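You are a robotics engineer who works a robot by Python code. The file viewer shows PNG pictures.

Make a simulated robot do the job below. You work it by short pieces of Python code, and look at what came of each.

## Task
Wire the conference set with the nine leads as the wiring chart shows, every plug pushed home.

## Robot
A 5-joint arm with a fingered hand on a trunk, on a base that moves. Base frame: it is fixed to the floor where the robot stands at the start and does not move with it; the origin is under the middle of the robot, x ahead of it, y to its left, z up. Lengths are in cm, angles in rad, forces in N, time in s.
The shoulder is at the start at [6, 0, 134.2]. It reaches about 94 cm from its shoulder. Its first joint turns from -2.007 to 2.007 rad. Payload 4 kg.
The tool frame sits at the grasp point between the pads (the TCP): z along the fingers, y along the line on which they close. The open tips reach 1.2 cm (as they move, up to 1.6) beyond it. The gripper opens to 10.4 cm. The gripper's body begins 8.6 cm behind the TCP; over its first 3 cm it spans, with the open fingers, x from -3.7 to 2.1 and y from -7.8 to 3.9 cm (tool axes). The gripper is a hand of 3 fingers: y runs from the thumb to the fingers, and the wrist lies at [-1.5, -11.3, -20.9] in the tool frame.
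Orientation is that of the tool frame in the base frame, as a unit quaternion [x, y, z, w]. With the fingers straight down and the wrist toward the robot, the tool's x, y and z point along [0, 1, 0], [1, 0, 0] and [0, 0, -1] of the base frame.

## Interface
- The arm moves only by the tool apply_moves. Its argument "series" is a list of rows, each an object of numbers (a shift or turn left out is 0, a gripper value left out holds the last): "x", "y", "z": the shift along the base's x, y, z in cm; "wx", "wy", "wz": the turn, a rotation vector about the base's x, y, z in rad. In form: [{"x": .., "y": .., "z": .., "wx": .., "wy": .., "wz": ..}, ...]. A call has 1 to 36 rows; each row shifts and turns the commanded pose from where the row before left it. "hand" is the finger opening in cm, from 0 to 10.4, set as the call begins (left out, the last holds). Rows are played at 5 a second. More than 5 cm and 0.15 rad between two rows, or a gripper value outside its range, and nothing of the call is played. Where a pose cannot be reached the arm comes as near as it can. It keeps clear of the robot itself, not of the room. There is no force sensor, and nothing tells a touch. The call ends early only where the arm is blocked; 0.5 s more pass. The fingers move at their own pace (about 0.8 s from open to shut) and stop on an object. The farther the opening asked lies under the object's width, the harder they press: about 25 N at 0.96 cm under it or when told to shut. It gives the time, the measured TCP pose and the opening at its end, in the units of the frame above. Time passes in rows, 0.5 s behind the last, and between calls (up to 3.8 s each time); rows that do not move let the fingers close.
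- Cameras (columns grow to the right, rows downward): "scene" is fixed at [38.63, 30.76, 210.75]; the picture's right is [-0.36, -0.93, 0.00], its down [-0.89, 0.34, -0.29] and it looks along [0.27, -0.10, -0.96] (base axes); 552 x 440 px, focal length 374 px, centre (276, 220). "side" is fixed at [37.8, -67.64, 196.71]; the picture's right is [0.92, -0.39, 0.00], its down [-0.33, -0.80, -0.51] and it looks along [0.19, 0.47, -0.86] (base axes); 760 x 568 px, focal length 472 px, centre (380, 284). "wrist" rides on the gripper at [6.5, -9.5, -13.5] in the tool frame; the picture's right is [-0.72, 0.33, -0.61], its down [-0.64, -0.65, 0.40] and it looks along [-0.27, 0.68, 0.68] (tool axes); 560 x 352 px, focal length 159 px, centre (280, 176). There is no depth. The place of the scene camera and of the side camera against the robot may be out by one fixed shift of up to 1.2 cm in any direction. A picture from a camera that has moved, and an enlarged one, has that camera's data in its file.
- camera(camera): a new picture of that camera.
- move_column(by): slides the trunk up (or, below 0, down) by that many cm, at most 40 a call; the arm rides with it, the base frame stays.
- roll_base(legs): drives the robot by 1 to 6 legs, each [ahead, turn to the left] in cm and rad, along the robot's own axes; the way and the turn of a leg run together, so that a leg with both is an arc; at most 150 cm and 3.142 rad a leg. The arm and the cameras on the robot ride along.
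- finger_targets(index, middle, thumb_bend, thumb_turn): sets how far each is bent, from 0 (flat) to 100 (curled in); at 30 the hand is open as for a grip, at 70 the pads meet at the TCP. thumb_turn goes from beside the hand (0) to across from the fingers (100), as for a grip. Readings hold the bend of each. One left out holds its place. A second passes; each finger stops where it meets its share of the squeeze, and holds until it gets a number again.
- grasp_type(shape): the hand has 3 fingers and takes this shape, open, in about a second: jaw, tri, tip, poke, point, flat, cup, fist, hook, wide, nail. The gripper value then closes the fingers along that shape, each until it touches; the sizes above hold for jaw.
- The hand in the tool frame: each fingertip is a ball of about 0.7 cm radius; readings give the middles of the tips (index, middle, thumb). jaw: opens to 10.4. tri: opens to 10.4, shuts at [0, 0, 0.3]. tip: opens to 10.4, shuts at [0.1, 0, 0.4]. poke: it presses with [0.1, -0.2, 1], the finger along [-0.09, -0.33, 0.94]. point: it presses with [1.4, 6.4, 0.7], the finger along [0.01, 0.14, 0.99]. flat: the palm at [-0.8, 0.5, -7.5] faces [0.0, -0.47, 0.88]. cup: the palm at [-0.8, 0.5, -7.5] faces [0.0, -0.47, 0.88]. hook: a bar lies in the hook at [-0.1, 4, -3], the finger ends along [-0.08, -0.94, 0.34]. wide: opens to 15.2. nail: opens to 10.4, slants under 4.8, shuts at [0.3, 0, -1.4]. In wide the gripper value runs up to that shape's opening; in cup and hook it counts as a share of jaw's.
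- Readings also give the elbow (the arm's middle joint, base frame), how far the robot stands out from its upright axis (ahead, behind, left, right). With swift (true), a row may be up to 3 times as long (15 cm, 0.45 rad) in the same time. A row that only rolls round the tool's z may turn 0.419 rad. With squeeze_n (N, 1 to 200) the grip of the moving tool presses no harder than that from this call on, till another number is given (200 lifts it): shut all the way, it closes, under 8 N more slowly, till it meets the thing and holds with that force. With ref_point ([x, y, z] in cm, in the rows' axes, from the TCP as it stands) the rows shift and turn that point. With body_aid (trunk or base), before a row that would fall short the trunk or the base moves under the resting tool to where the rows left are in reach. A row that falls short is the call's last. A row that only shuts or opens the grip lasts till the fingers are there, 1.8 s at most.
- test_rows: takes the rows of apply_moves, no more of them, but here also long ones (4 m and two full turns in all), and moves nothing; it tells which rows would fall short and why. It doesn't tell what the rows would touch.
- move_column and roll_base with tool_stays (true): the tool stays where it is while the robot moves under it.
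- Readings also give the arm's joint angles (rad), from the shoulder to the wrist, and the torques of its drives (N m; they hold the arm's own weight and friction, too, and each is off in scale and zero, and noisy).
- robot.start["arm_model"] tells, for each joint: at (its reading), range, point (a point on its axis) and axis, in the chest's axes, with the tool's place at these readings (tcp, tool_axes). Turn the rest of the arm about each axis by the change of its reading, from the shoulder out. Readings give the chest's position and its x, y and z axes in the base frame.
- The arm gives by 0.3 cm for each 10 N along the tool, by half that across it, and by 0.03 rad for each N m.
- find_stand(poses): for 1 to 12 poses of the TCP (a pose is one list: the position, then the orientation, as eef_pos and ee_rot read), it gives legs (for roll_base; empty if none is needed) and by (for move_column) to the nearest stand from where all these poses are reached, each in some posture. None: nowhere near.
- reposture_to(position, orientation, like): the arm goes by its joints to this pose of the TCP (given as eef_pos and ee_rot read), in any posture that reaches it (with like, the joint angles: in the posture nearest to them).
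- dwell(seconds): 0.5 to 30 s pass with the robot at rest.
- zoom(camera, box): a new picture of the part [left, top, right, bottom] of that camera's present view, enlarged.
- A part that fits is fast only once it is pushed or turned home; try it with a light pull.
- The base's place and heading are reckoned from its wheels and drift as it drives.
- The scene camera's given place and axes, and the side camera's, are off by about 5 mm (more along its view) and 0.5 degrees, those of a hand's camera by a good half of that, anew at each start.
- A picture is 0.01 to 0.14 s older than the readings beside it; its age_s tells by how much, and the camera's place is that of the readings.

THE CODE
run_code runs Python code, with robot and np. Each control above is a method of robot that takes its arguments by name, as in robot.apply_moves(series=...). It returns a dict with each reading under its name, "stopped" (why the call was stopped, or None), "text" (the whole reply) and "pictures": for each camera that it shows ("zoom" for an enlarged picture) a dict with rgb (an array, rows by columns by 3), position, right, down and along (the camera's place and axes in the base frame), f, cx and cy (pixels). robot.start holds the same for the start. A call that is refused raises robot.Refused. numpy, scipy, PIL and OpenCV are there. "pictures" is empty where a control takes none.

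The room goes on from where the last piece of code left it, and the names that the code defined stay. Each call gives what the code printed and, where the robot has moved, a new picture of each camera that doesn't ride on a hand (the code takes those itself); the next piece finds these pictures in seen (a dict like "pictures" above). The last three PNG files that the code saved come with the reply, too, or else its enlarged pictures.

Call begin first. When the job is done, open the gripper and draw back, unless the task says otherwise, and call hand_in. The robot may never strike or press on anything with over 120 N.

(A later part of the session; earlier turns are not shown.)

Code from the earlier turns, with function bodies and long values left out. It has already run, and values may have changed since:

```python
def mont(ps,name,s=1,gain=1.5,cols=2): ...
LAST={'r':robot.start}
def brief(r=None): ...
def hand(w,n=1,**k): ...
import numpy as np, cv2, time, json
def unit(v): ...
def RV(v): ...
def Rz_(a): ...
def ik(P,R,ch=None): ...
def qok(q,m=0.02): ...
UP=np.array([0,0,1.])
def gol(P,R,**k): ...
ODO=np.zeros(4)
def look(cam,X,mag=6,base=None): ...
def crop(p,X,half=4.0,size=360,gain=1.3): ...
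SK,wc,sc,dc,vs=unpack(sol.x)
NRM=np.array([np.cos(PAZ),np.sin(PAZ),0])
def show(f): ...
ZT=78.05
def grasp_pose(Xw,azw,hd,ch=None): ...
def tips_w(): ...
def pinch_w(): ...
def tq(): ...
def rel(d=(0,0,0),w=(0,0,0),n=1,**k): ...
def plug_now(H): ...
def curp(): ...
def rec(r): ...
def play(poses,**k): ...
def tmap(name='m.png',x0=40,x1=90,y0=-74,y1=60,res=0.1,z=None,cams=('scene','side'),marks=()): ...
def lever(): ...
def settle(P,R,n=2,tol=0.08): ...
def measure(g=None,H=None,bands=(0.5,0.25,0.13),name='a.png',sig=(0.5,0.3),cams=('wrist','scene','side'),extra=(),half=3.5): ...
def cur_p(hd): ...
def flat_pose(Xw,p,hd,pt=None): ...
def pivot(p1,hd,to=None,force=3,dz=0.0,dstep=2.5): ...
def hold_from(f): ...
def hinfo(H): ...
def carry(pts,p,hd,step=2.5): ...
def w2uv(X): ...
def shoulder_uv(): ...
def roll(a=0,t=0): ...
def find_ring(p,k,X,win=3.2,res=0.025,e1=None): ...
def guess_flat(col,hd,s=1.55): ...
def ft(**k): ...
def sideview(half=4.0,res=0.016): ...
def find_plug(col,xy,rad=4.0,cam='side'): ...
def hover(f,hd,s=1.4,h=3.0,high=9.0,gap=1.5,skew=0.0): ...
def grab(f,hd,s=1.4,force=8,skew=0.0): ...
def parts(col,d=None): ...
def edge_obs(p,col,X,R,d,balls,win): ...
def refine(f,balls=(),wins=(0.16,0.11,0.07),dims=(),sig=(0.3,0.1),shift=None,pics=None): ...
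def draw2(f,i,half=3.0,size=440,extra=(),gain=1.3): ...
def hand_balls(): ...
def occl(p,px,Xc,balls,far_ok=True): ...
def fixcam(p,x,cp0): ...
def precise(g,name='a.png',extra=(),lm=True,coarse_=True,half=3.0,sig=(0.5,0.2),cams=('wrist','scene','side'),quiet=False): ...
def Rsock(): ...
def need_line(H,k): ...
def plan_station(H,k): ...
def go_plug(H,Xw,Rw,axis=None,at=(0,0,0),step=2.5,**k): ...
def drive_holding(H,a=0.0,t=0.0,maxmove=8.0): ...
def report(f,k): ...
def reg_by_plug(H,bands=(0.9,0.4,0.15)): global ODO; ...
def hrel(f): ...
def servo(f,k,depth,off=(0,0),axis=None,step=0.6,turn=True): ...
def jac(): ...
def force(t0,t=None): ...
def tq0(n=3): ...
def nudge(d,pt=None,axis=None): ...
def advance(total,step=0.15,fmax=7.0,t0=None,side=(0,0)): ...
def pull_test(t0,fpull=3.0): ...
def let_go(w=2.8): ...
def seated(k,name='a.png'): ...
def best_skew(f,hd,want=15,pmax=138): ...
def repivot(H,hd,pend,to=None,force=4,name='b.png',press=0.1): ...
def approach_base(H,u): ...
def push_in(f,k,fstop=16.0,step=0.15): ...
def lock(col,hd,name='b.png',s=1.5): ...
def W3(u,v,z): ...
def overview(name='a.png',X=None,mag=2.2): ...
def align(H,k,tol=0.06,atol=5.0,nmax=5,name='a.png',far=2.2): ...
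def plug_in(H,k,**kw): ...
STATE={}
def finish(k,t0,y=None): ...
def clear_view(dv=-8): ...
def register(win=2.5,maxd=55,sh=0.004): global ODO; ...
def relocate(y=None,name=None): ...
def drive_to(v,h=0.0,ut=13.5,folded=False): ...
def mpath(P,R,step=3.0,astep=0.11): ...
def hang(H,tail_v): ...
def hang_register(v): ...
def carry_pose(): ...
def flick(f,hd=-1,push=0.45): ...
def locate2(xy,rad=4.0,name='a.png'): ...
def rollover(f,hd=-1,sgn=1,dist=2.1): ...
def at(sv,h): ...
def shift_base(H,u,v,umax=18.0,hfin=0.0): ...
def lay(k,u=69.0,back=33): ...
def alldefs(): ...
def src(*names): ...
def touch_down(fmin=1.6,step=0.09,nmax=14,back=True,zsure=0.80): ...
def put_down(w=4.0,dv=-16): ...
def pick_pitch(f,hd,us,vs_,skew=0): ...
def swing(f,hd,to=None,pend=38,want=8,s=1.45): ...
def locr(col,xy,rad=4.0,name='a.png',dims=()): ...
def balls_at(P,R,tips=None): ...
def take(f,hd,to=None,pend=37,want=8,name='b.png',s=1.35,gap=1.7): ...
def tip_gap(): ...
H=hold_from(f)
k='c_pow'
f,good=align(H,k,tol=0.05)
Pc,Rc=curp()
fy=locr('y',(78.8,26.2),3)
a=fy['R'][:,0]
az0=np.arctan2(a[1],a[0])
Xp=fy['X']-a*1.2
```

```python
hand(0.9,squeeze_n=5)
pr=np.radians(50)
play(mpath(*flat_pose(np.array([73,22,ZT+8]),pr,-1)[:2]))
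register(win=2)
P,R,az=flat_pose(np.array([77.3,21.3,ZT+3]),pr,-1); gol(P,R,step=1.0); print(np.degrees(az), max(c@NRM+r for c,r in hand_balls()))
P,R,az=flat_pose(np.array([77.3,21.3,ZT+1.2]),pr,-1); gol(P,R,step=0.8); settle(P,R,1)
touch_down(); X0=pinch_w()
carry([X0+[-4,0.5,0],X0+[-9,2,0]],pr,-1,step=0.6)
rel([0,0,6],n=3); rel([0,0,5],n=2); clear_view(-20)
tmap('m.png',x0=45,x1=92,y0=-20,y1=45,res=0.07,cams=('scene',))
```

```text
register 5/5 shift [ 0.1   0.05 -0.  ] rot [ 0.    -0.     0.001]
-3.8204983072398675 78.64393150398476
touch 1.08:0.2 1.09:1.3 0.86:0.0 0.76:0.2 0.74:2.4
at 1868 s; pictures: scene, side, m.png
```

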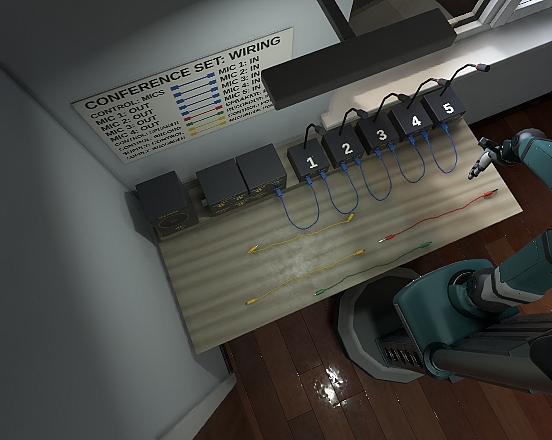

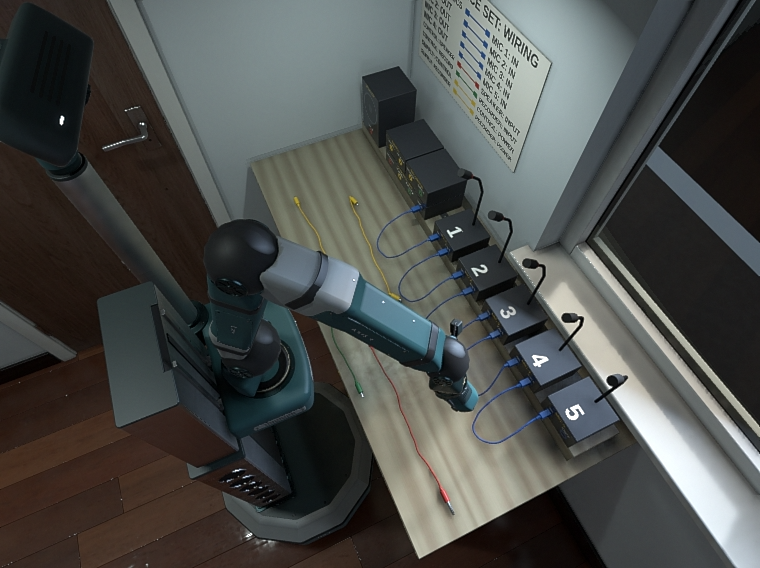

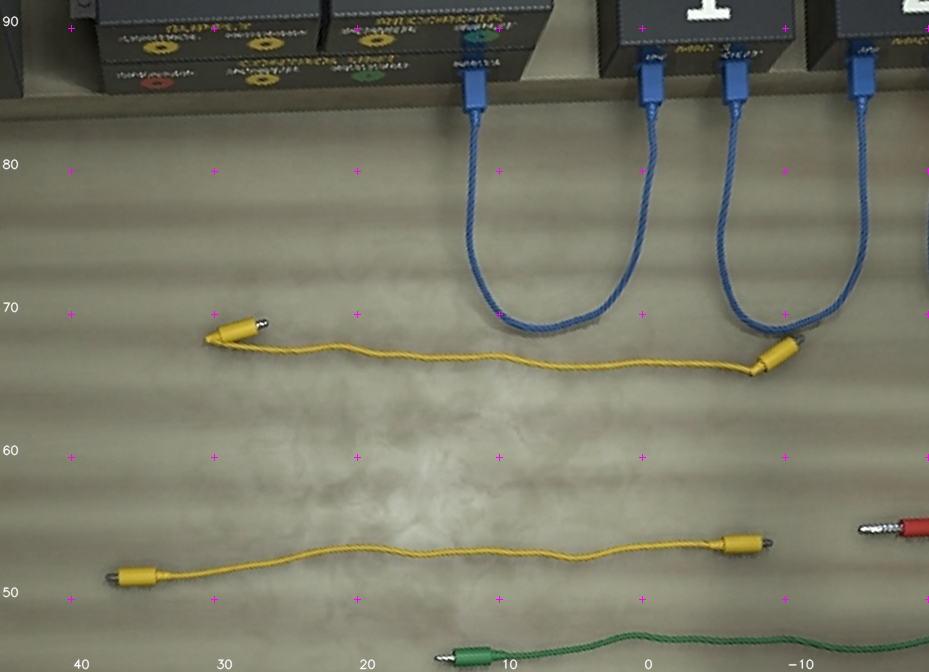

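```python
code='''
def swing(f,hd,to=None,pend=38,want=8,s=1.45,gap=1.7,dv=-20):
    sk=best_skew(f,hd,want); print('skew',sk)
    g=hover(f,hd,skew=sk,gap=gap,s=s); grab(g,hd,force=8,skew=sk,s=s)
    if tip_gap()<1.7: raise RuntimeError('nothing in the fingers')
    pivot(np.radians(pend),hd,to=to,force=4); X=pinch_w(); put_down(dv=dv); return X
'''
open('lib39.py','w').write(code); exec(code)
fy=locr('y',(69,28.3),3)
Xs=swing(fy,-1,to=(70,26),want=-8,gap=2.6,s=1.2,pend=40)
fy=locr('y',Xs[:2],4); print(pick_pitch(fy,-1,*shoulder_uv()))
```

```text
found [ 68.75  28.4  -72.     0.76]
y X [69.151 27.206 78.676] az/pitch/roll deg [-73.2  -0.2   0.1] sd [0.012 0.014 0.023 0.01  0.014 0.007] rms [0.25 0.24] n [1121, 1145]
y X [69.162 27.16  78.701] az/pitch/roll deg [-74.    0.8   0.4] sd [0.011 0.013 0.031 0.01  0.015 0.006] rms [0.61 0.25] n [25, 21]
skew -8.0
p 112.0 q [-0.859  0.955  0.     1.61   0.    -0.16   0.591]
wrist sees it shifted by [0.084 0.266 0.017] n [5290] rms [0.16]
touch 1.05:0.1 1.06:-0.3 0.86:0.3 0.91:2.7 0.90:2.9 0.90:5.4
t 1884.8 pos [69.96, 27.39, 79.29] w 0.58 bend [68.0, 100.0, 67.0, 100.0] tips [[0.11, 0.84, 0.42], [-0.91, -0.33, -5.68], [0.13, -1.29, 0.32]] stop None
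pivot [111.909 -65.879] [39.932  8.964] [69.711 25.978 78.875]
t 1891.8 pos [70.24, 25.14, 79.17] w 0.5 bend [66.0, 98.0, 67.0, 100.0] tips [[0.1, 0.92, 0.51], [-0.76, -0.32, -5.56], [-0.04, -1.11, 0.32]] stop None
found [ 70.51  26.88 -12.     0.72]
y X [71.764 26.614 78.671] az/pitch/roll deg [-13.5   0.2  -0. ] sd [0.012 0.013 0.02  0.01  0.009 0.006] rms [0.22 0.26] n [1074, 1378]
y X [71.774 26.605 78.656] az/pitch/roll deg [-13.4  -0.8  -0.2] sd [0.01  0.011 0.022 0.01  0.01  0.006] rms [0.65 0.33] n [23, 24]
(np.float64(64.9430161285426), np.float64(69.37160999314358))
at 1905 s; pictures: scene, side, a.png
```

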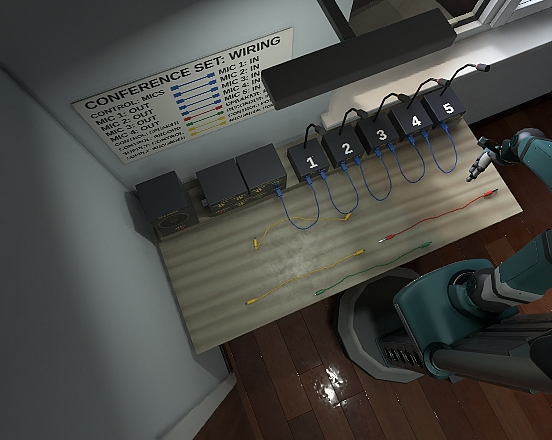

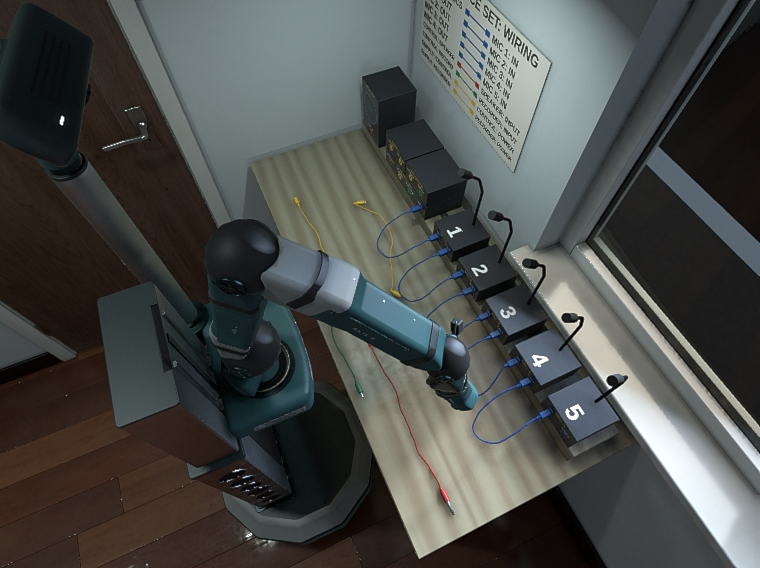

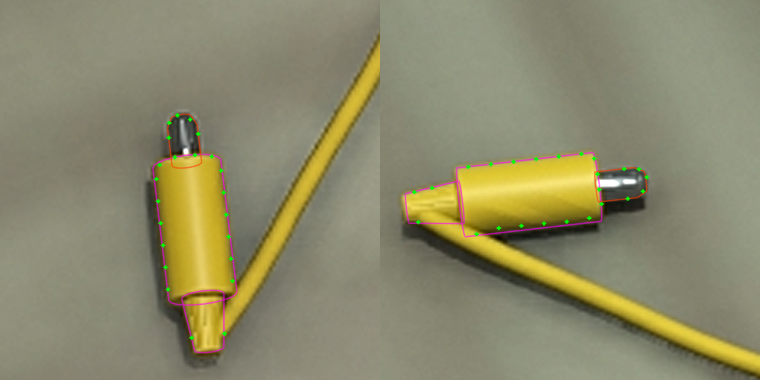

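```python
g=hover(fy,-1,skew=-8,gap=2.0,s=1.0); grab(g,-1,force=8,skew=-8,s=1.0); print(tip_gap())
pivot(np.radians(40),-1,to=(70,30),force=4)
hand(0,squeeze_n=12)
carry([np.array([71,38,79.6]),np.array([73,40,80])],np.radians(36),-1,step=1.0)
Xp=pinch_w(); print(tip_gap())
mont([crop(look(c,Xp,3 if c!='wrist' else 2),Xp,9,500,1.4) for c in ('wrist','scene','side')],'a.png',1,1,3)
```

```text
p 61.7 q [-0.894  0.952  0.     1.604  0.    -0.206 -0.731]
wrist sees it shifted by [0.005 0.015 0.012] n [6961] rms [0.15]
touch 1.14:0.0 1.17:0.4 0.93:0.1 0.91:0.2 0.88:1.5 0.92:2.4 0.91:3.1 0.82:4.8
t 1923.8 pos [71.5, 26.0, 79.32] w 0.65 bend [67.0, 100.0, 66.0, 100.0] tips [[0.17, 1.02, 0.45], [-0.84, -0.39, -5.82], [-0.09, -1.26, 0.3]] stop None
2.2996738899243954
pivot [61.719 -5.554] [40.037 11.192] [69.979 29.893 78.774]
t 1926.8 pos [70.61, 29.04, 79.07] w 0.55 bend [68.0, 99.0, 67.0, 100.0] tips [[0.2, 0.81, 0.41], [-0.92, -0.3, -5.6], [-0.28, -1.37, 0.36]] stop None
2.043868880334548
at 1931 s; pictures: scene, side, a.png
```

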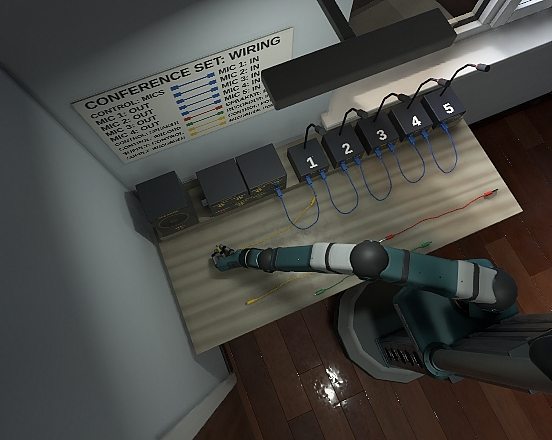

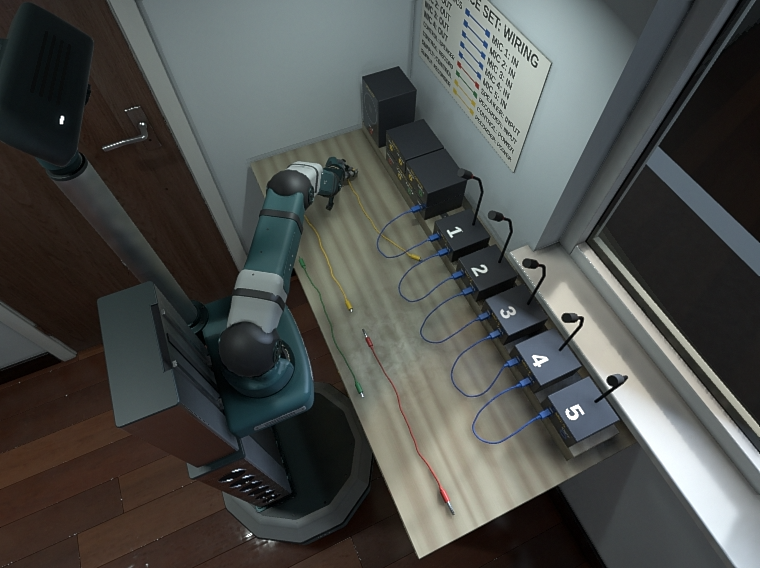

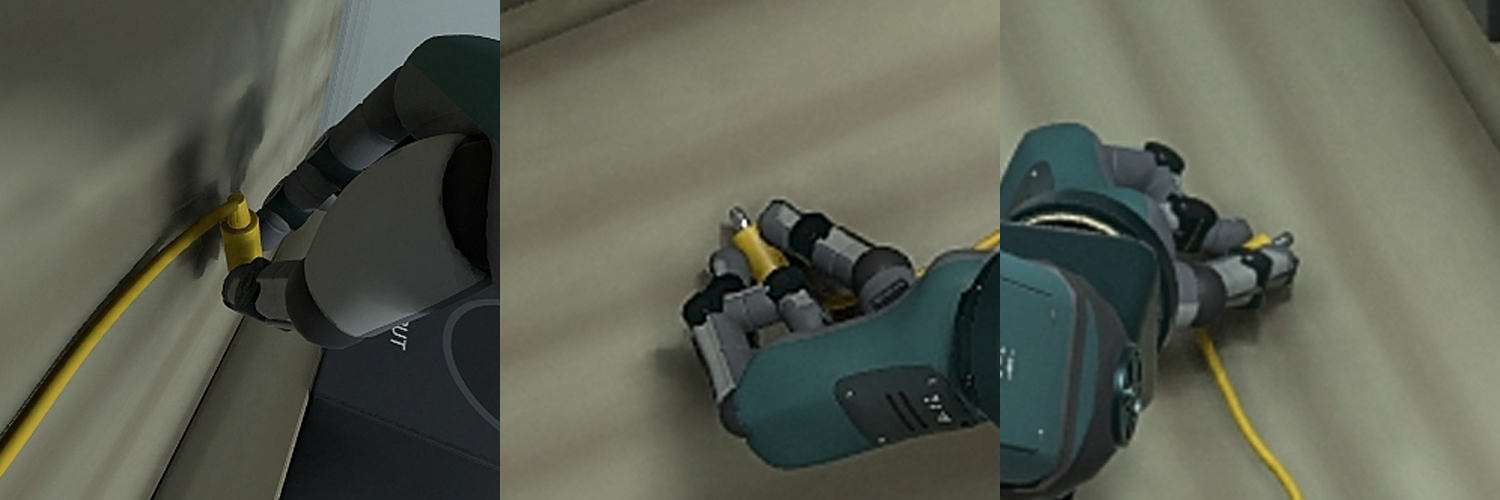

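```python
code='''
def delta(H):
    """how far the plug's axis lies outside the line between the fingertips (cm), and the way from the pinch to the front face"""
    t=np.array(LAST['r']['fingertips'],float); c=(t[0]+t[2])/2; a=H['R'][:,0]; n=unit(np.cross(a,[0,1,0])); n*=np.sign(n[2]) if abs(n[2])>0.3 else np.sign(n[0])
    d=H['X']-c; s=d@a; return round(float(d@n),2),round(float(s),2)
def press(F=11.0,step=0.1,nmax=14):
    t0=np.mean([tq()[1]]+[rel()['joint torques'][1] for _ in range(2)]); L=lever(); log=[]
    for i in range(nmax):
        rel([0,0,-step]); Fz=(tq()[1]-t0)/L; log.append('%.2f:%.1f'%(pinch_w()[2]-ZT,Fz))
        if Fz>F: break
    print('press',*log)
def lockr(col,hd,name='b.png',s=1.5,F=11.0,sq=15):
    rel([0,0,0.25]); hand(0,squeeze_n=3); press(F)
    hand(0,squeeze_n=sq); rel(n=2); g=guess_flat(col,hd,s); rel([0,0,2.2],n=4); g['X'][2]=pinch_w()[2]-0.05
    f2=measure(g,name=None); f2=refine(f2,hand_balls()); show(f2); H=hold_from(f2); hinfo(H); print('delta,s',delta(H),'tips',round(tip_gap(),2))
    if name: mont([draw2(f2,i,3.0 if col!='r' else 4.2,380) for i in range(3)],name,1,1,3)
    return H
def taker(f,hd,to=None,pend=38,want=3,name='b.png',s=1.5,gap=1.7,F=11.0,sq=15):
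    sk=best_skew(f,hd,want); print('skew',sk)
    g=hover(f,hd,skew=sk,gap=gap,s=s); grab(g,hd,force=8,skew=sk,s=s)
    if tip_gap()<1.7: raise RuntimeError('nothing in the fingers')
    if to is not None or abs(np.degrees(cur_p(hd)[0])-pend)>3: pivot(np.radians(pend),hd,to=to,force=4)
    return lockr(f['col'],hd,name,s+0.1,F,sq)
def watch(H,n=3,sec=8):
    for i in range(n):
        rec(robot.dwell(seconds=sec)); f=precise(plug_now(H),name=None,quiet=True,lm=False); H=hold_from(f); hinfo(H); print('   delta,s',delta(H),'tips',round(tip_gap(),2),np.array(LAST['r']['fingertips'])[[0,2]].round(2).tolist(),f['n'])
    return H
'''
open('lib40.py','w').write(code); exec(code)
carry([np.array([71,40,79.4])],np.radians(38),-1,step=1.0)
Xs=pinch_w(); put_down(dv=-20)
tmap('m.png',x0=45,x1=92,y0=-20,y1=55,res=0.07,cams=('scene',))
fy=locr('y',Xs[:2],4); print(pick_pitch(fy,-1,*shoulder_uv()))
```

```text
found [70.78 39.56 18.    0.81]
y X [71.86  39.887 78.655] az/pitch/roll deg [12.   0.4  0. ] sd [0.012 0.013 0.02  0.01  0.009 0.005] rms [0.1  0.12] n [1093, 1186]
y X [71.849 39.893 78.65 ] az/pitch/roll deg [12.4 -0.8 -0.3] sd [0.011 0.013 0.023 0.01  0.01  0.006] rms [0.82 0.67] n [23, 24]
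(np.float64(44.93251455242573), np.float64(40.94482059127663))
at 1946 s; pictures: scene, side, m.png, a.png
```

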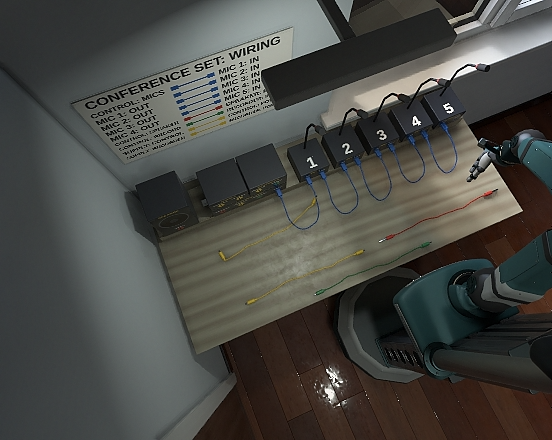

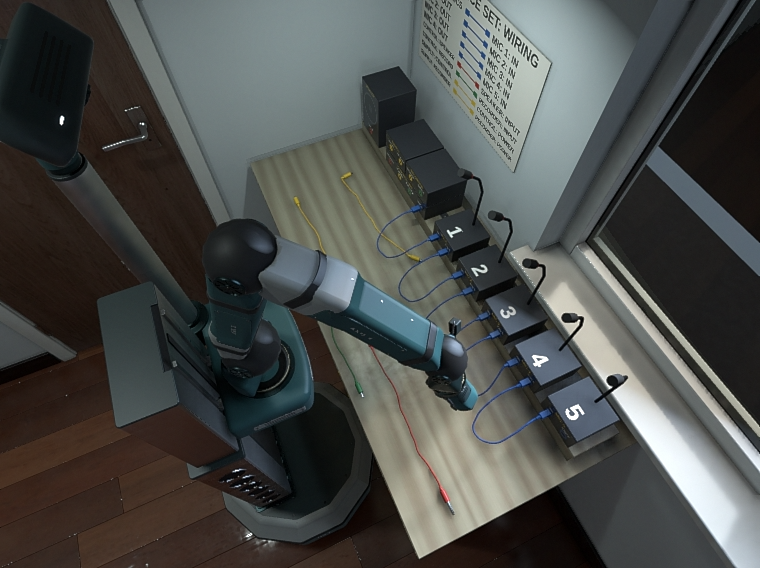

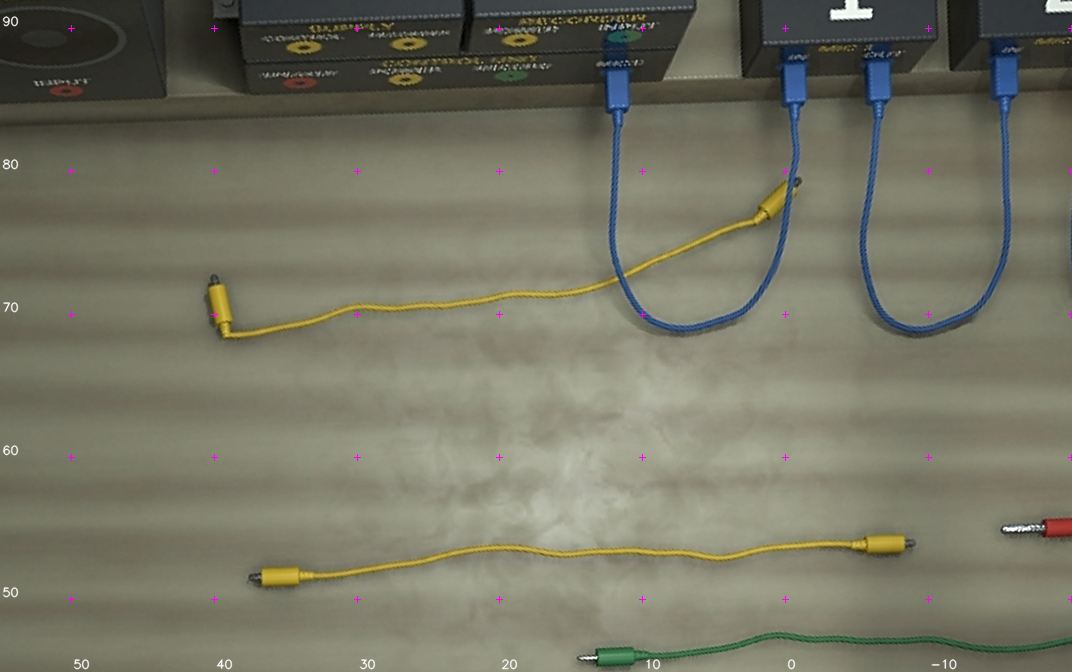

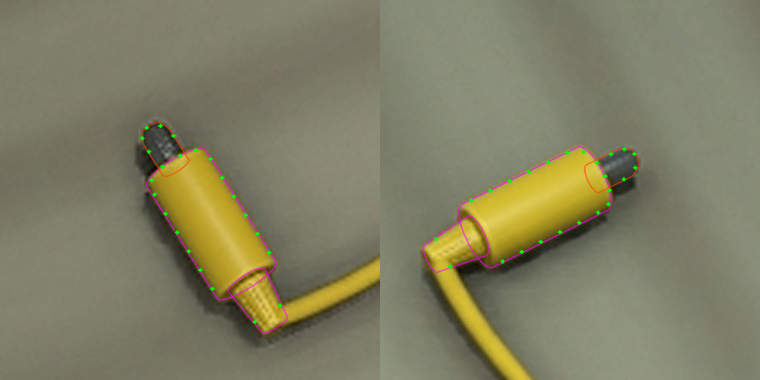

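```python
H=taker(fy,-1,want=2,s=1.55,pend=38)
H=watch(H,3,8)
```

```text
skew 2.0
p 48.5 q [-1.011  1.168  0.     1.217  0.    -0.173 -0.973]
wrist sees it shifted by [ 0.216 -0.018  0.031] n [5815] rms [0.09]
touch 1.11:0.8 1.04:0.6 0.85:-0.3 0.83:-0.1 0.84:0.1 0.80:0.4 0.78:3.2
t 1964.4 pos [71.2, 38.7, 79.1] w 0.88 bend [66.0, 95.0, 67.0, 100.0] tips [[0.07, 1.22, 0.36], [-0.97, -0.35, -4.93], [0.02, -1.06, 0.32]] stop None
pivot [48.395 10.235] [37.849 15.819] [70.286 39.501 78.805]
t 1966.6 pos [71.16, 38.61, 79.09] w 0.84 bend [65.0, 99.0, 67.0, 100.0] tips [[0.11, 1.14, 0.44], [-0.81, -0.26, -5.55], [0.07, -1.08, 0.37]] stop None
press 0.84:0.7 0.84:1.0 0.82:1.9 0.64:6.6 0.64:6.1 0.63:8.3 0.61:10.1 0.61:11.6
y X [71.723 39.855 80.11 ] az/pitch/roll deg [4.9 9.  1.1] sd [0.013 0.017 0.03  0.01  0.019 0.011] rms [0.25 0.28 0.22] n [1048, 664, 489]
y X [71.646 39.894 80.006] az/pitch/roll deg [ 9.2 -0.3  0.7] sd [0.011 0.013 0.023 0.01  0.013 0.011] rms [0.43 0.24 0.37] n [3, 13, 14]
in hand: X [-0.576 -0.147  1.716] p 37.6 skew -6.7 roll -0.8
delta,s (0.12, 1.59) tips 2.21
in hand: X [-0.806  0.025  1.686] p 39.7 skew 1.4 roll -0.4
   delta,s (0.2, 1.56) tips 2.27 [[0.1, 1.08, 0.42], [-0.03, -1.18, 0.3]] [5, 14, 12]
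in hand: X [-0.744  0.11   1.731] p 39.9 skew -1.8 roll -0.7
   delta,s (0.29, 1.49) tips 2.25 [[0.02, 1.22, 0.49], [-0.04, -1.02, 0.31]] [4, 13, 12]
in hand: X [-0.783 -0.033  1.683] p 39.4 skew -0.7 roll -0.7
   delta,s (0.16, 1.53) tips 2.31 [[0.11, 1.08, 0.48], [0.02, -1.22, 0.33]] [5, 14, 12]
at 1998 s; pictures: scene, side, b.png
```

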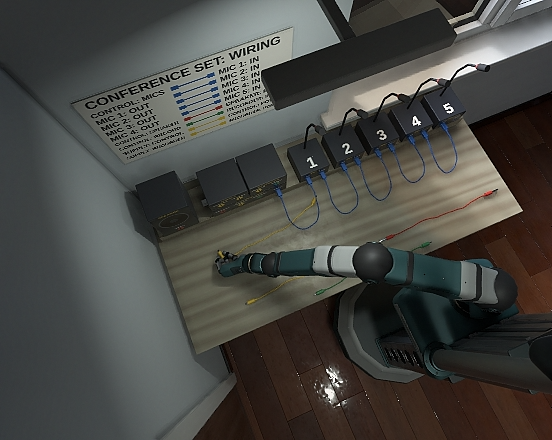

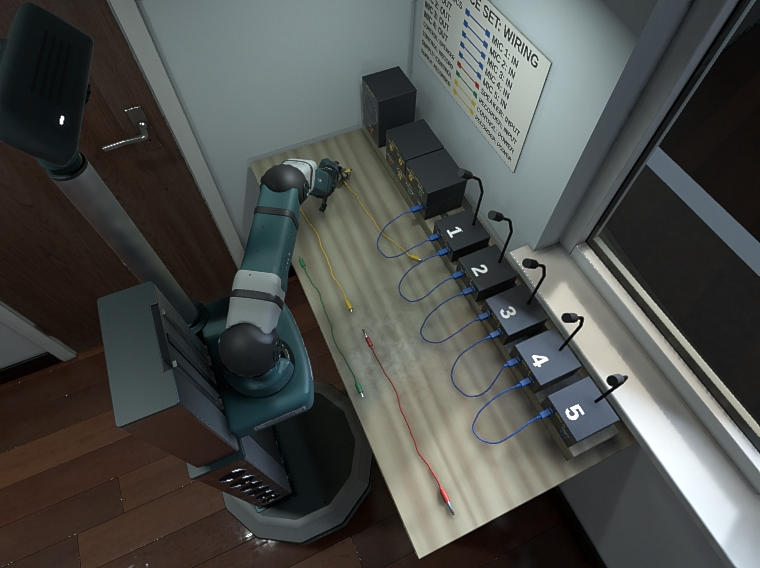

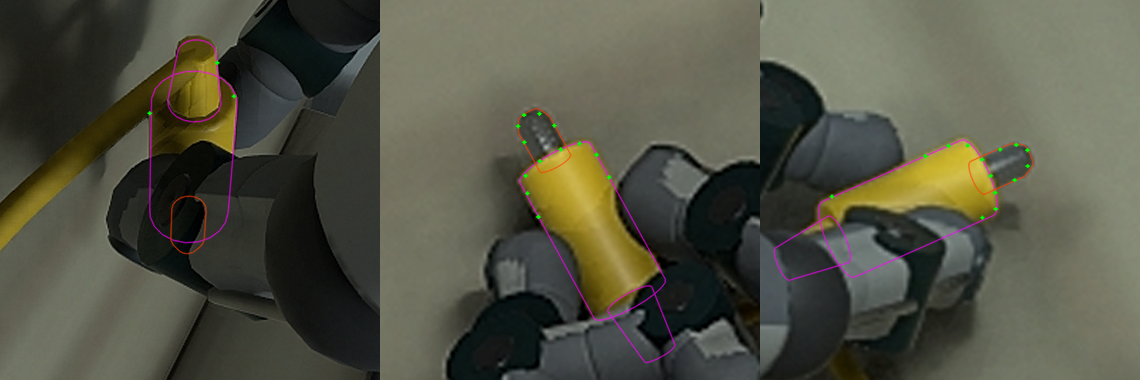

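```python
code='''
def held():
    if tip_gap()<1.8: raise RuntimeError('plug lost, tips %.2f'%tip_gap())
def align(H,k,tol=0.06,atol=5.0,nmax=5,name='a.png',far=2.2):
    nl=H['d']['nl']; held()
    if H['col']=='b':
        Rw=Rsock() if plug_now(H)['R'][2,2]>0 else Rsock()@RV([np.pi,0,0]); go_plug(H,SK[k]-NRM*(nl+far),Rw)
    else:
        g=plug_now(H); ax=np.cross(g['R'][:,0],NRM); Rw=RV(unit(ax)*np.arctan2(np.linalg.norm(ax),g['R'][:,0]@NRM))@g['R']
        go_plug(H,SK[k]-NRM*(nl+far),Rw,axis='roll')
    def meas(g):
        held(); f=precise(g,name=None,quiet=True); d,a=report(f,k)
        if sum(f['n'])<14 or np.linalg.norm(f['X']-g['X'])>0.9 or np.linalg.norm(f['R'][:,0]-g['R'][:,0])>0.3:
            mont([draw2(f,i,4.0,380,extra=[SK[k]]) for i in range(len(f['pics']))],name,1,1,3); STATE['f']=f; raise RuntimeError('doubtful fit %s'%f['n'])
        return f,d,a
    f,d,a=meas(plug_now(H)); good=False
    for i in range(nmax):
        g=servo(f,k,-0.7 if i==0 else -0.35); f,d,a=meas(g)
        if H['col']!='b': a[2]=0
        good=i>0 and max(abs(d[1]),abs(d[2]))<(tol if i<3 else tol+0.04) and abs(a).max()<atol
        if good: break
    print('rms',f['rms'],'n',f['n']); hinfo(hold_from(f)); print('delta',delta(hold_from(f)),round(tip_gap(),2))
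    if name: mont([draw2(f,i,3.0 if nl<2 else 4.0,380,extra=[SK[k]]) for i in range(len(f['pics']))],name,1,1,3)
    return f,good
'''
open('lib41.py','w').write(code); exec(code)
carry([W3(68,40,84),W3(64,42,96),W3(63,40,106)],np.radians(34),-1,step=1.5); held()
overview('b.png',X=W3(68,20,85),mag=2)
```

```text
at 2002 s; pictures: scene, side, b.png
```

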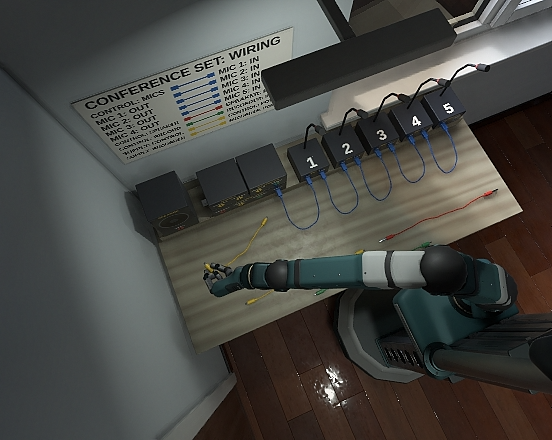

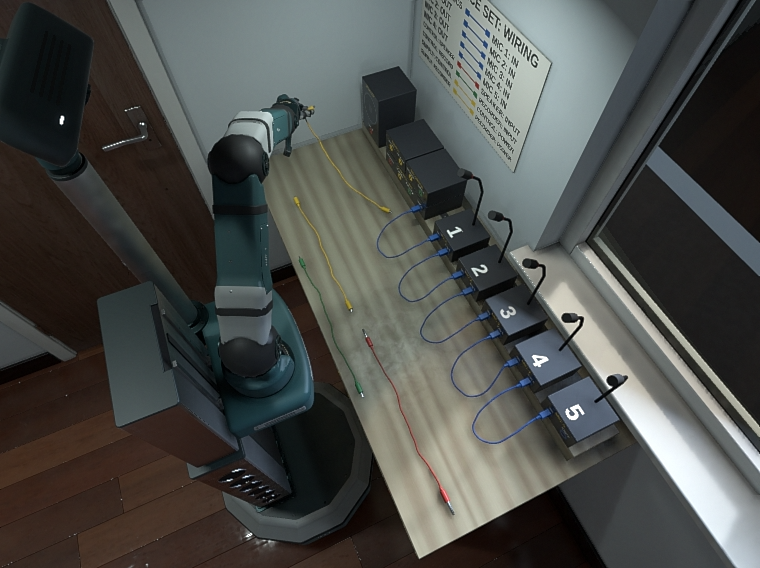

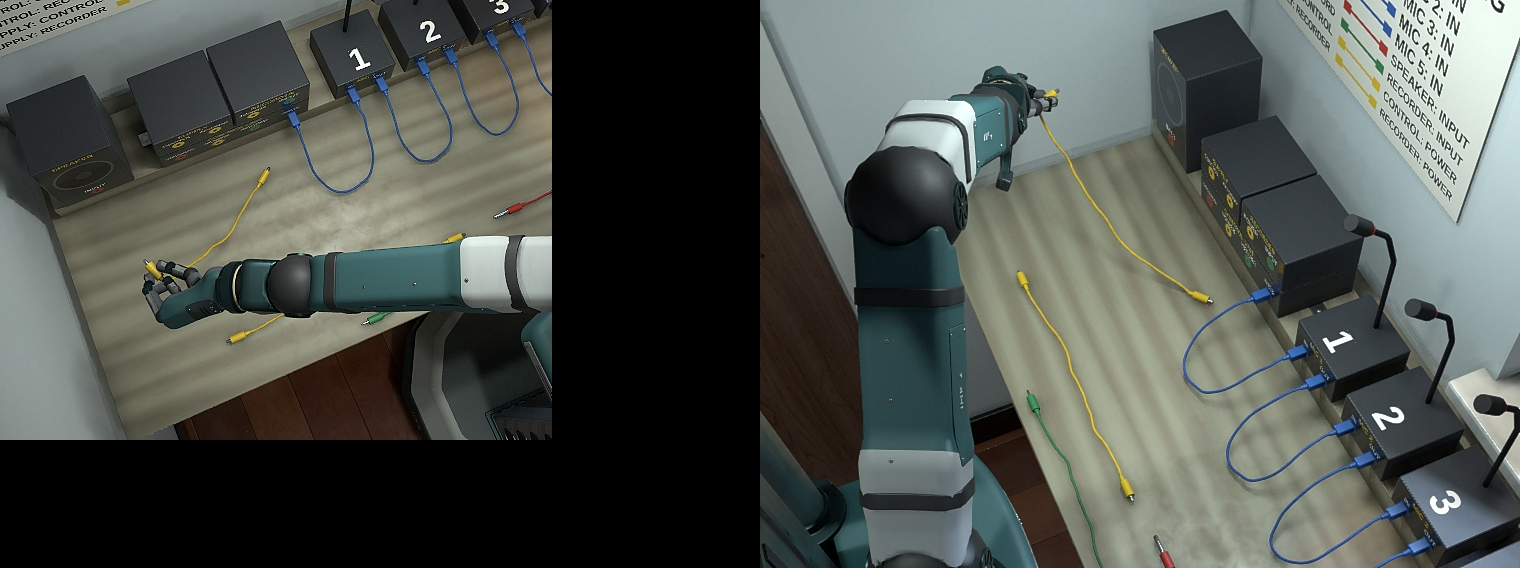

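```python
def can(pts,p,hd=-1):
    out=[]
    for X in pts:
        try: out.append(bool(qok(ik(*flat_pose(X,np.radians(p),hd)[:2]),0.02)))
        except ValueError: out.append(False)
    return out
print(can([W3(66,26,124),W3(65,-7,124),W3(65,-7,119),W3(65,-6,115),W3(65,0,111),W3(65,9,104)],32))
carry([W3(66,28,118),W3(66,24,124)],np.radians(30),-1,step=1.5); held(); rec(robot.dwell(seconds=1.5))
overview('b.png',X=W3(68,20,95),mag=2)
```

```text
[True, False, False, False, False, True]
at 2008 s; pictures: scene, side, b.png
```

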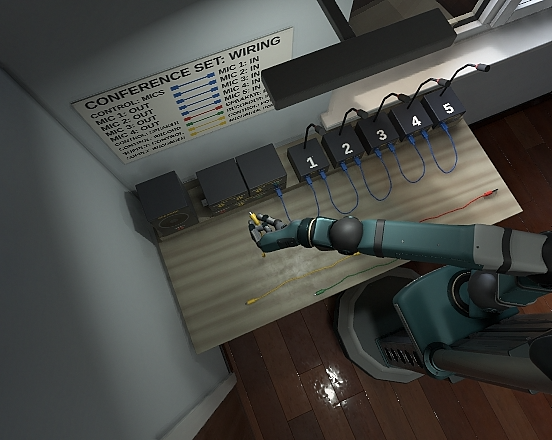

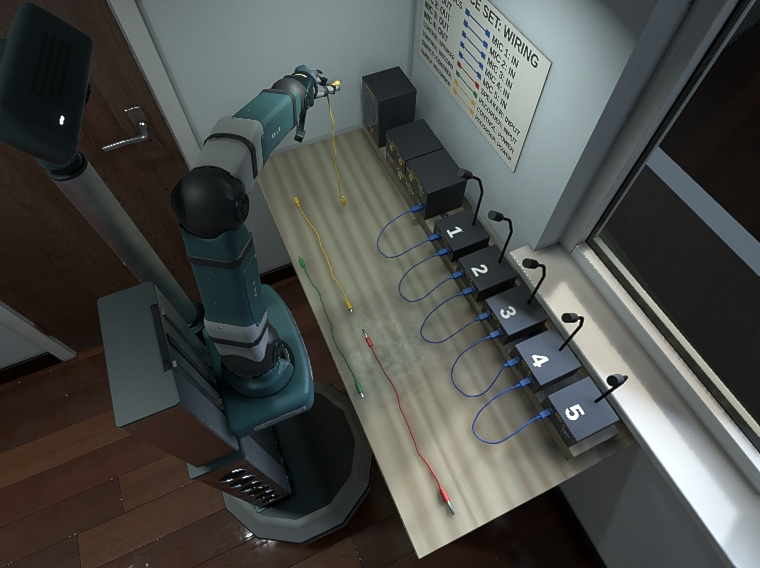

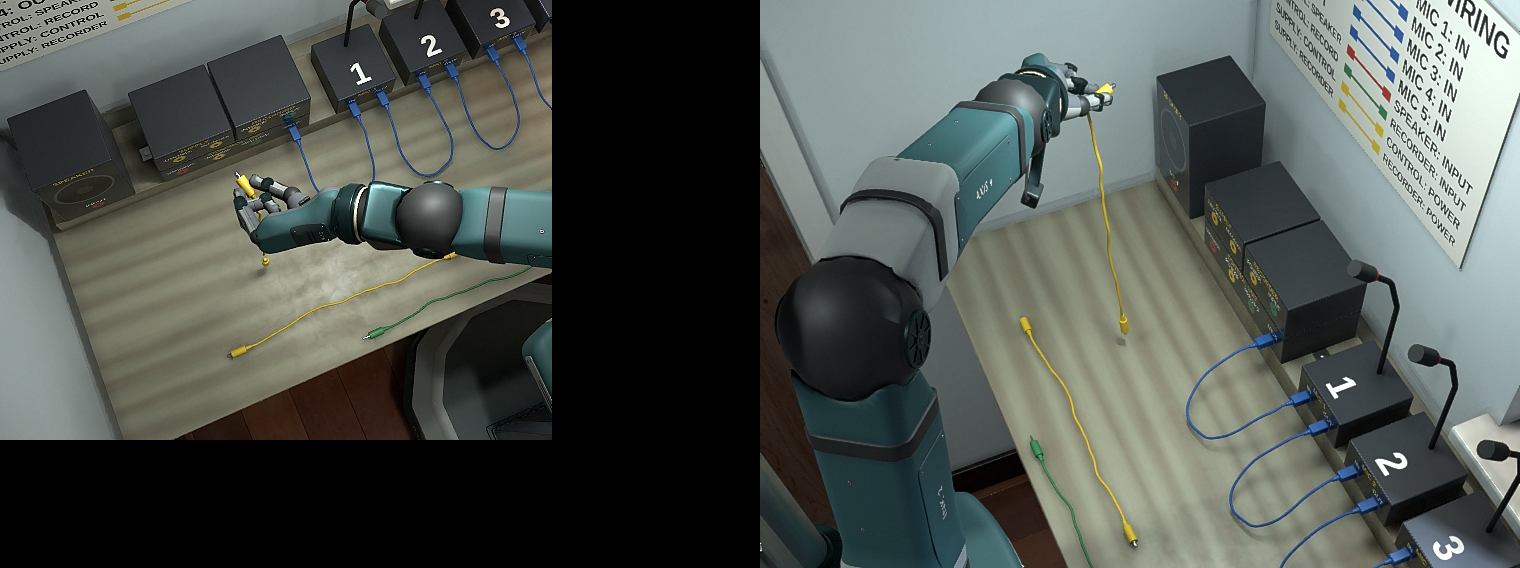

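```python
carry([W3(72,20,125)],np.radians(30),-1,step=1.5)
roll(-10); held()
print(can([W3(64,-7,124),W3(64,-7,119),W3(64,-6,115),W3(64,0,111),W3(64,9,104)],32))
lay('c_pow',u=64.0,back=31); held()
overview('b.png',X=W3(68,6,80),mag=2)
approach_base(H,22.2); held()
register(win=2)
f=precise(plug_now(H),name='c.png'); H=hold_from(f); hinfo(H); print(delta(H),tip_gap())
k='c_pow'
f,good=align(H,k,tol=0.05); STATE.update(f=f,k=k); print(good, ik(*curp()))
```

```text
[True, True, True, True, True]
base (array([ 21.921, -26.152]), np.float64(-0.015293153533710413)) shoulder [ 27.92  -26.244]
register 10/10 shift [-0.06  0.02 -0.02] rot [-0.001 -0.    -0.001]
lm 8 [0.2 0.1 0.1 0.2 0.1 0.1 0.1 0.2] [ 0.009 -0.021 -0.029 -0.001 -0.001  0.001]
y X [74.529 24.47  90.029] az/pitch/roll deg [6.  3.6 2.5] sd [0.01  0.01  0.018 0.01  0.01  0.007] rms [0.55 0.22 0.37] n [5, 15, 12]
in hand: X [-0.786  0.04   1.677] p 40.2 skew -0.6 roll -0.8
(0.22, 1.56) 2.271145085634117
c_pow: tip depth -1.92 left 0.313 up 0.057 | yaw 1.0 pitch -0.1 roll 2.1 | body gap 2.82
c_pow: tip depth -0.79 left 0.022 up -0.043 | yaw 1.6 pitch -0.2 roll 2.5 | body gap 1.69
c_pow: tip depth -0.30 left -0.067 up -0.031 | yaw -1.6 pitch 0.7 roll 6.1 | body gap 1.20
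c_pow: tip depth -0.44 left -0.059 up 0.100 | yaw -1.9 pitch 1.3 roll 2.0 | body gap 1.34
c_pow: tip depth -0.46 left -0.175 up -0.195 | yaw -1.5 pitch -2.5 roll -2.9 | body gap 1.36
c_pow: tip depth -0.37 left 0.038 up 0.013 | yaw -1.8 pitch 0.6 roll -3.0 | body gap 1.27
rms [0.8  0.54 0.43] n [5, 12, 11]
in hand: X [-0.643 -0.067  1.775] p 39.4 skew -4.7 roll -1.6
delta (0.32, 1.6) 2.23
True [-0.8    1.022  0.     1.455  0.    -0.322 -1.185]
at 2040 s; pictures: scene, side, b.png, c.png, a.png
```

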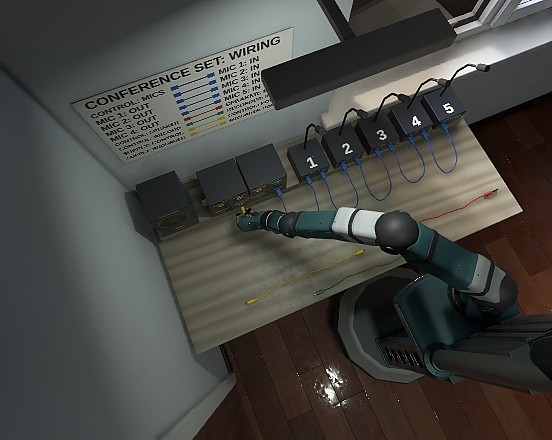

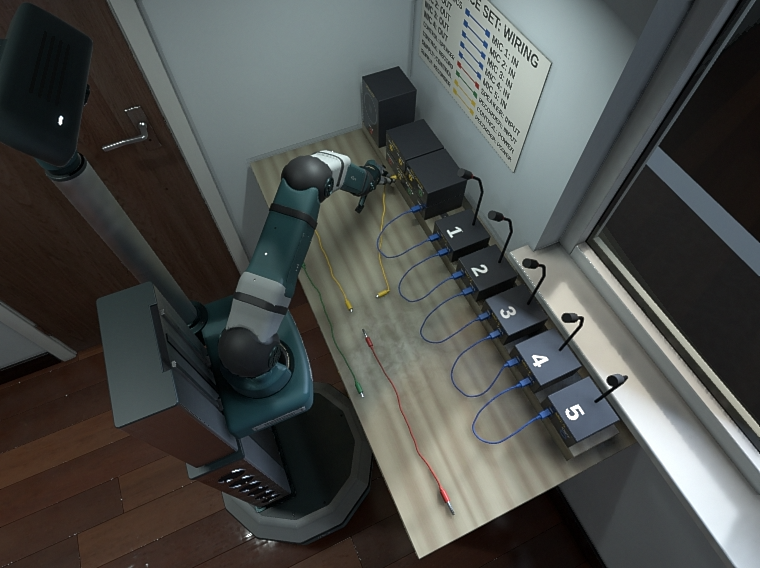

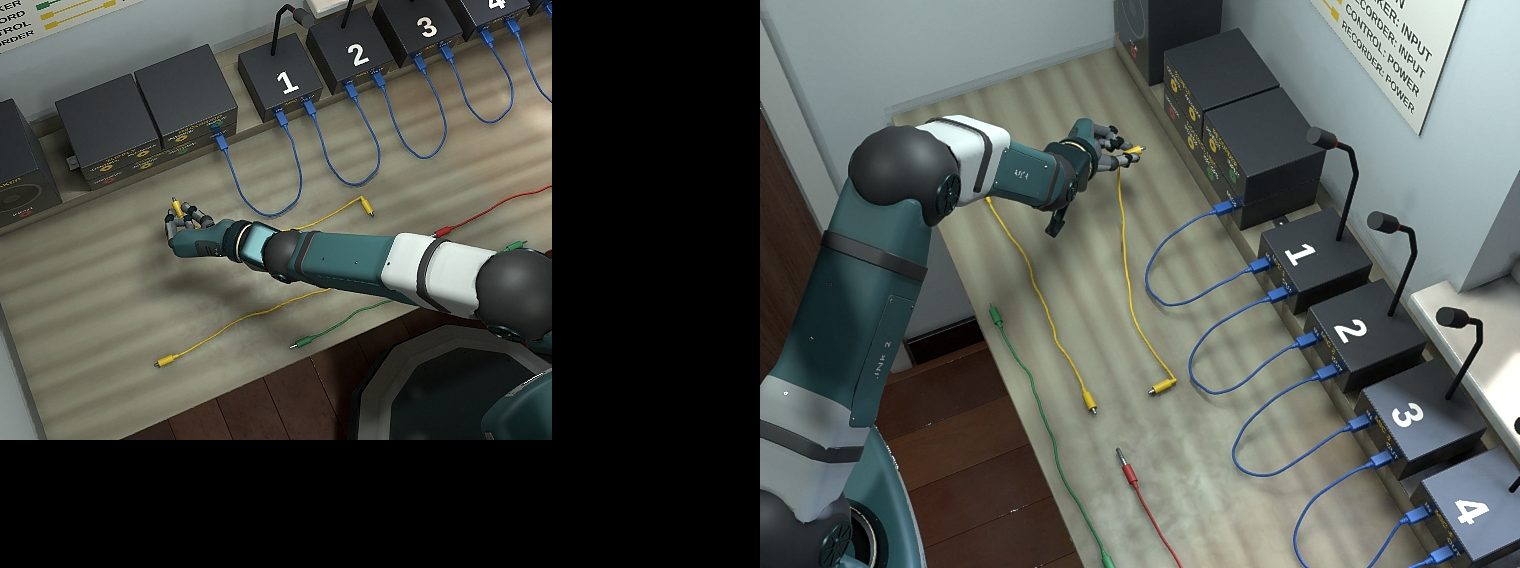

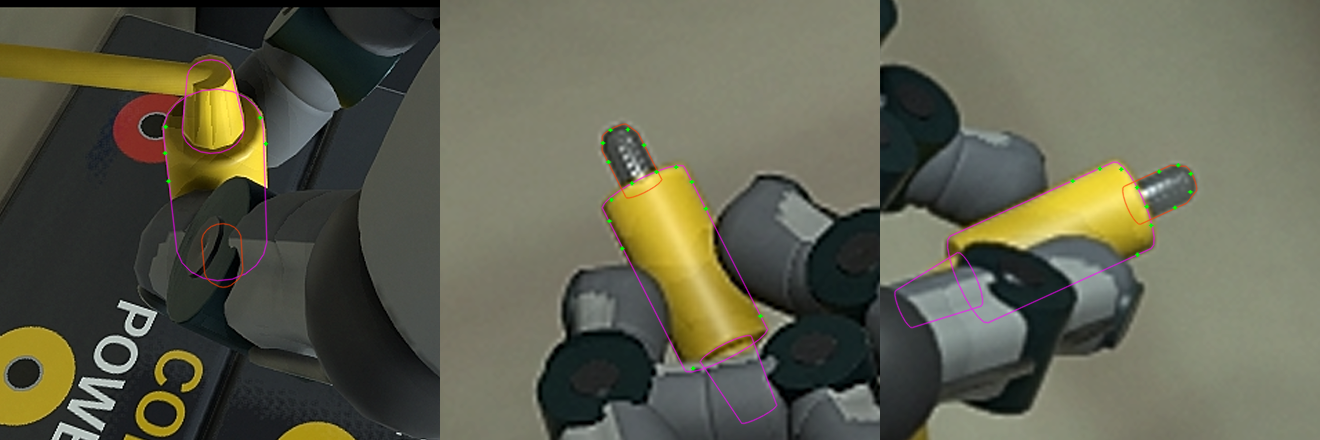

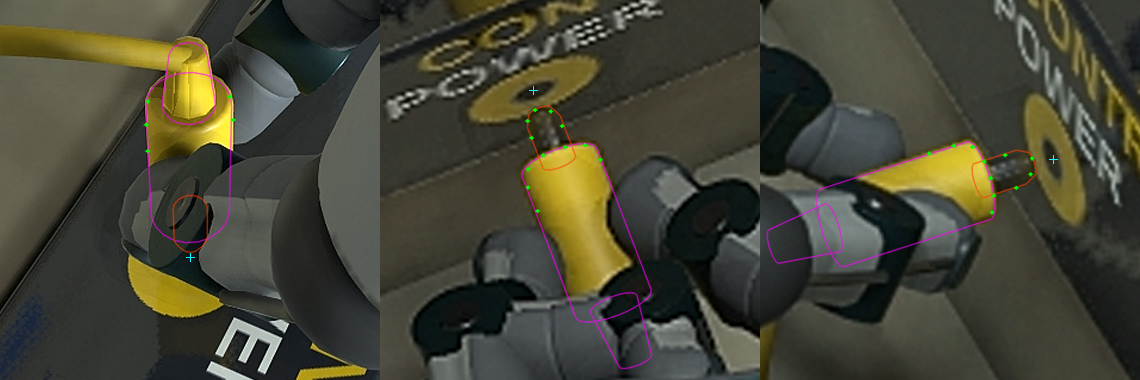

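```python
ok,t0=push_in(f,k); STATE['t0']=t0
f2=precise(plug_now(hrel(f)) if False else dict(f,X=f['X']+NRM*1.2),name='a.png',extra=[SK[k]]); report(f2,k); print(tip_gap())
```

```text
c_pow: tip depth -0.37 left 0.038 up 0.013 | yaw -1.8 pitch 0.6 roll -3.0 | body gap 1.27
gap 1.27: 0.15>-0.06 F(1 1 -1) | 0.30>0.19 F(1 2 -1) | 0.45>0.29 F(1 -1 0) | 0.60>0.29 F(2 -0 1) | 0.75>0.55 F(5 0 -1) | 0.90>0.49 F(5 -0 -0) | 1.05>0.53 F(7 -0 -1) | 1.20>0.66 F(7 -2 1) | 1.35>0.78 F(8 -1 0) | 1.50>0.78 F(10 -1 1) | 1.65>1.22 F(4 -0 -2) | 1.80>1.41 F(6 -0 -3) | 1.95>1.34 F(10 -0 -4) | 2.10>1.71 F(7 -1 -7) | 2.25>1.73 F(7 -2 -6) | 2.40>1.81 F(12 -1 -7) | 2.55>1.85 F(12 0 -7) | 2.70>1.87 F(14 -1 -6) HOME
lm 7 [0.5 0.4 0.1 0.4 0.1 0.1 0.1] [ 0.014  0.106  0.007  0.002 -0.001 -0.   ]
y X [83.695 26.544 85.598] az/pitch/roll deg [-1.4  6.1 -3.2] sd [0.035 0.124 0.098 0.01  0.041 0.062] rms [ 0.18  0.06 -1.  ] n [9, 1, 0]
c_pow: tip depth 0.60 left -0.384 up 0.295 | yaw -3.4 pitch 6.1 roll -3.2 | body gap 0.30
1.6786601800245338
at 2050 s; pictures: scene, side, a.png
```

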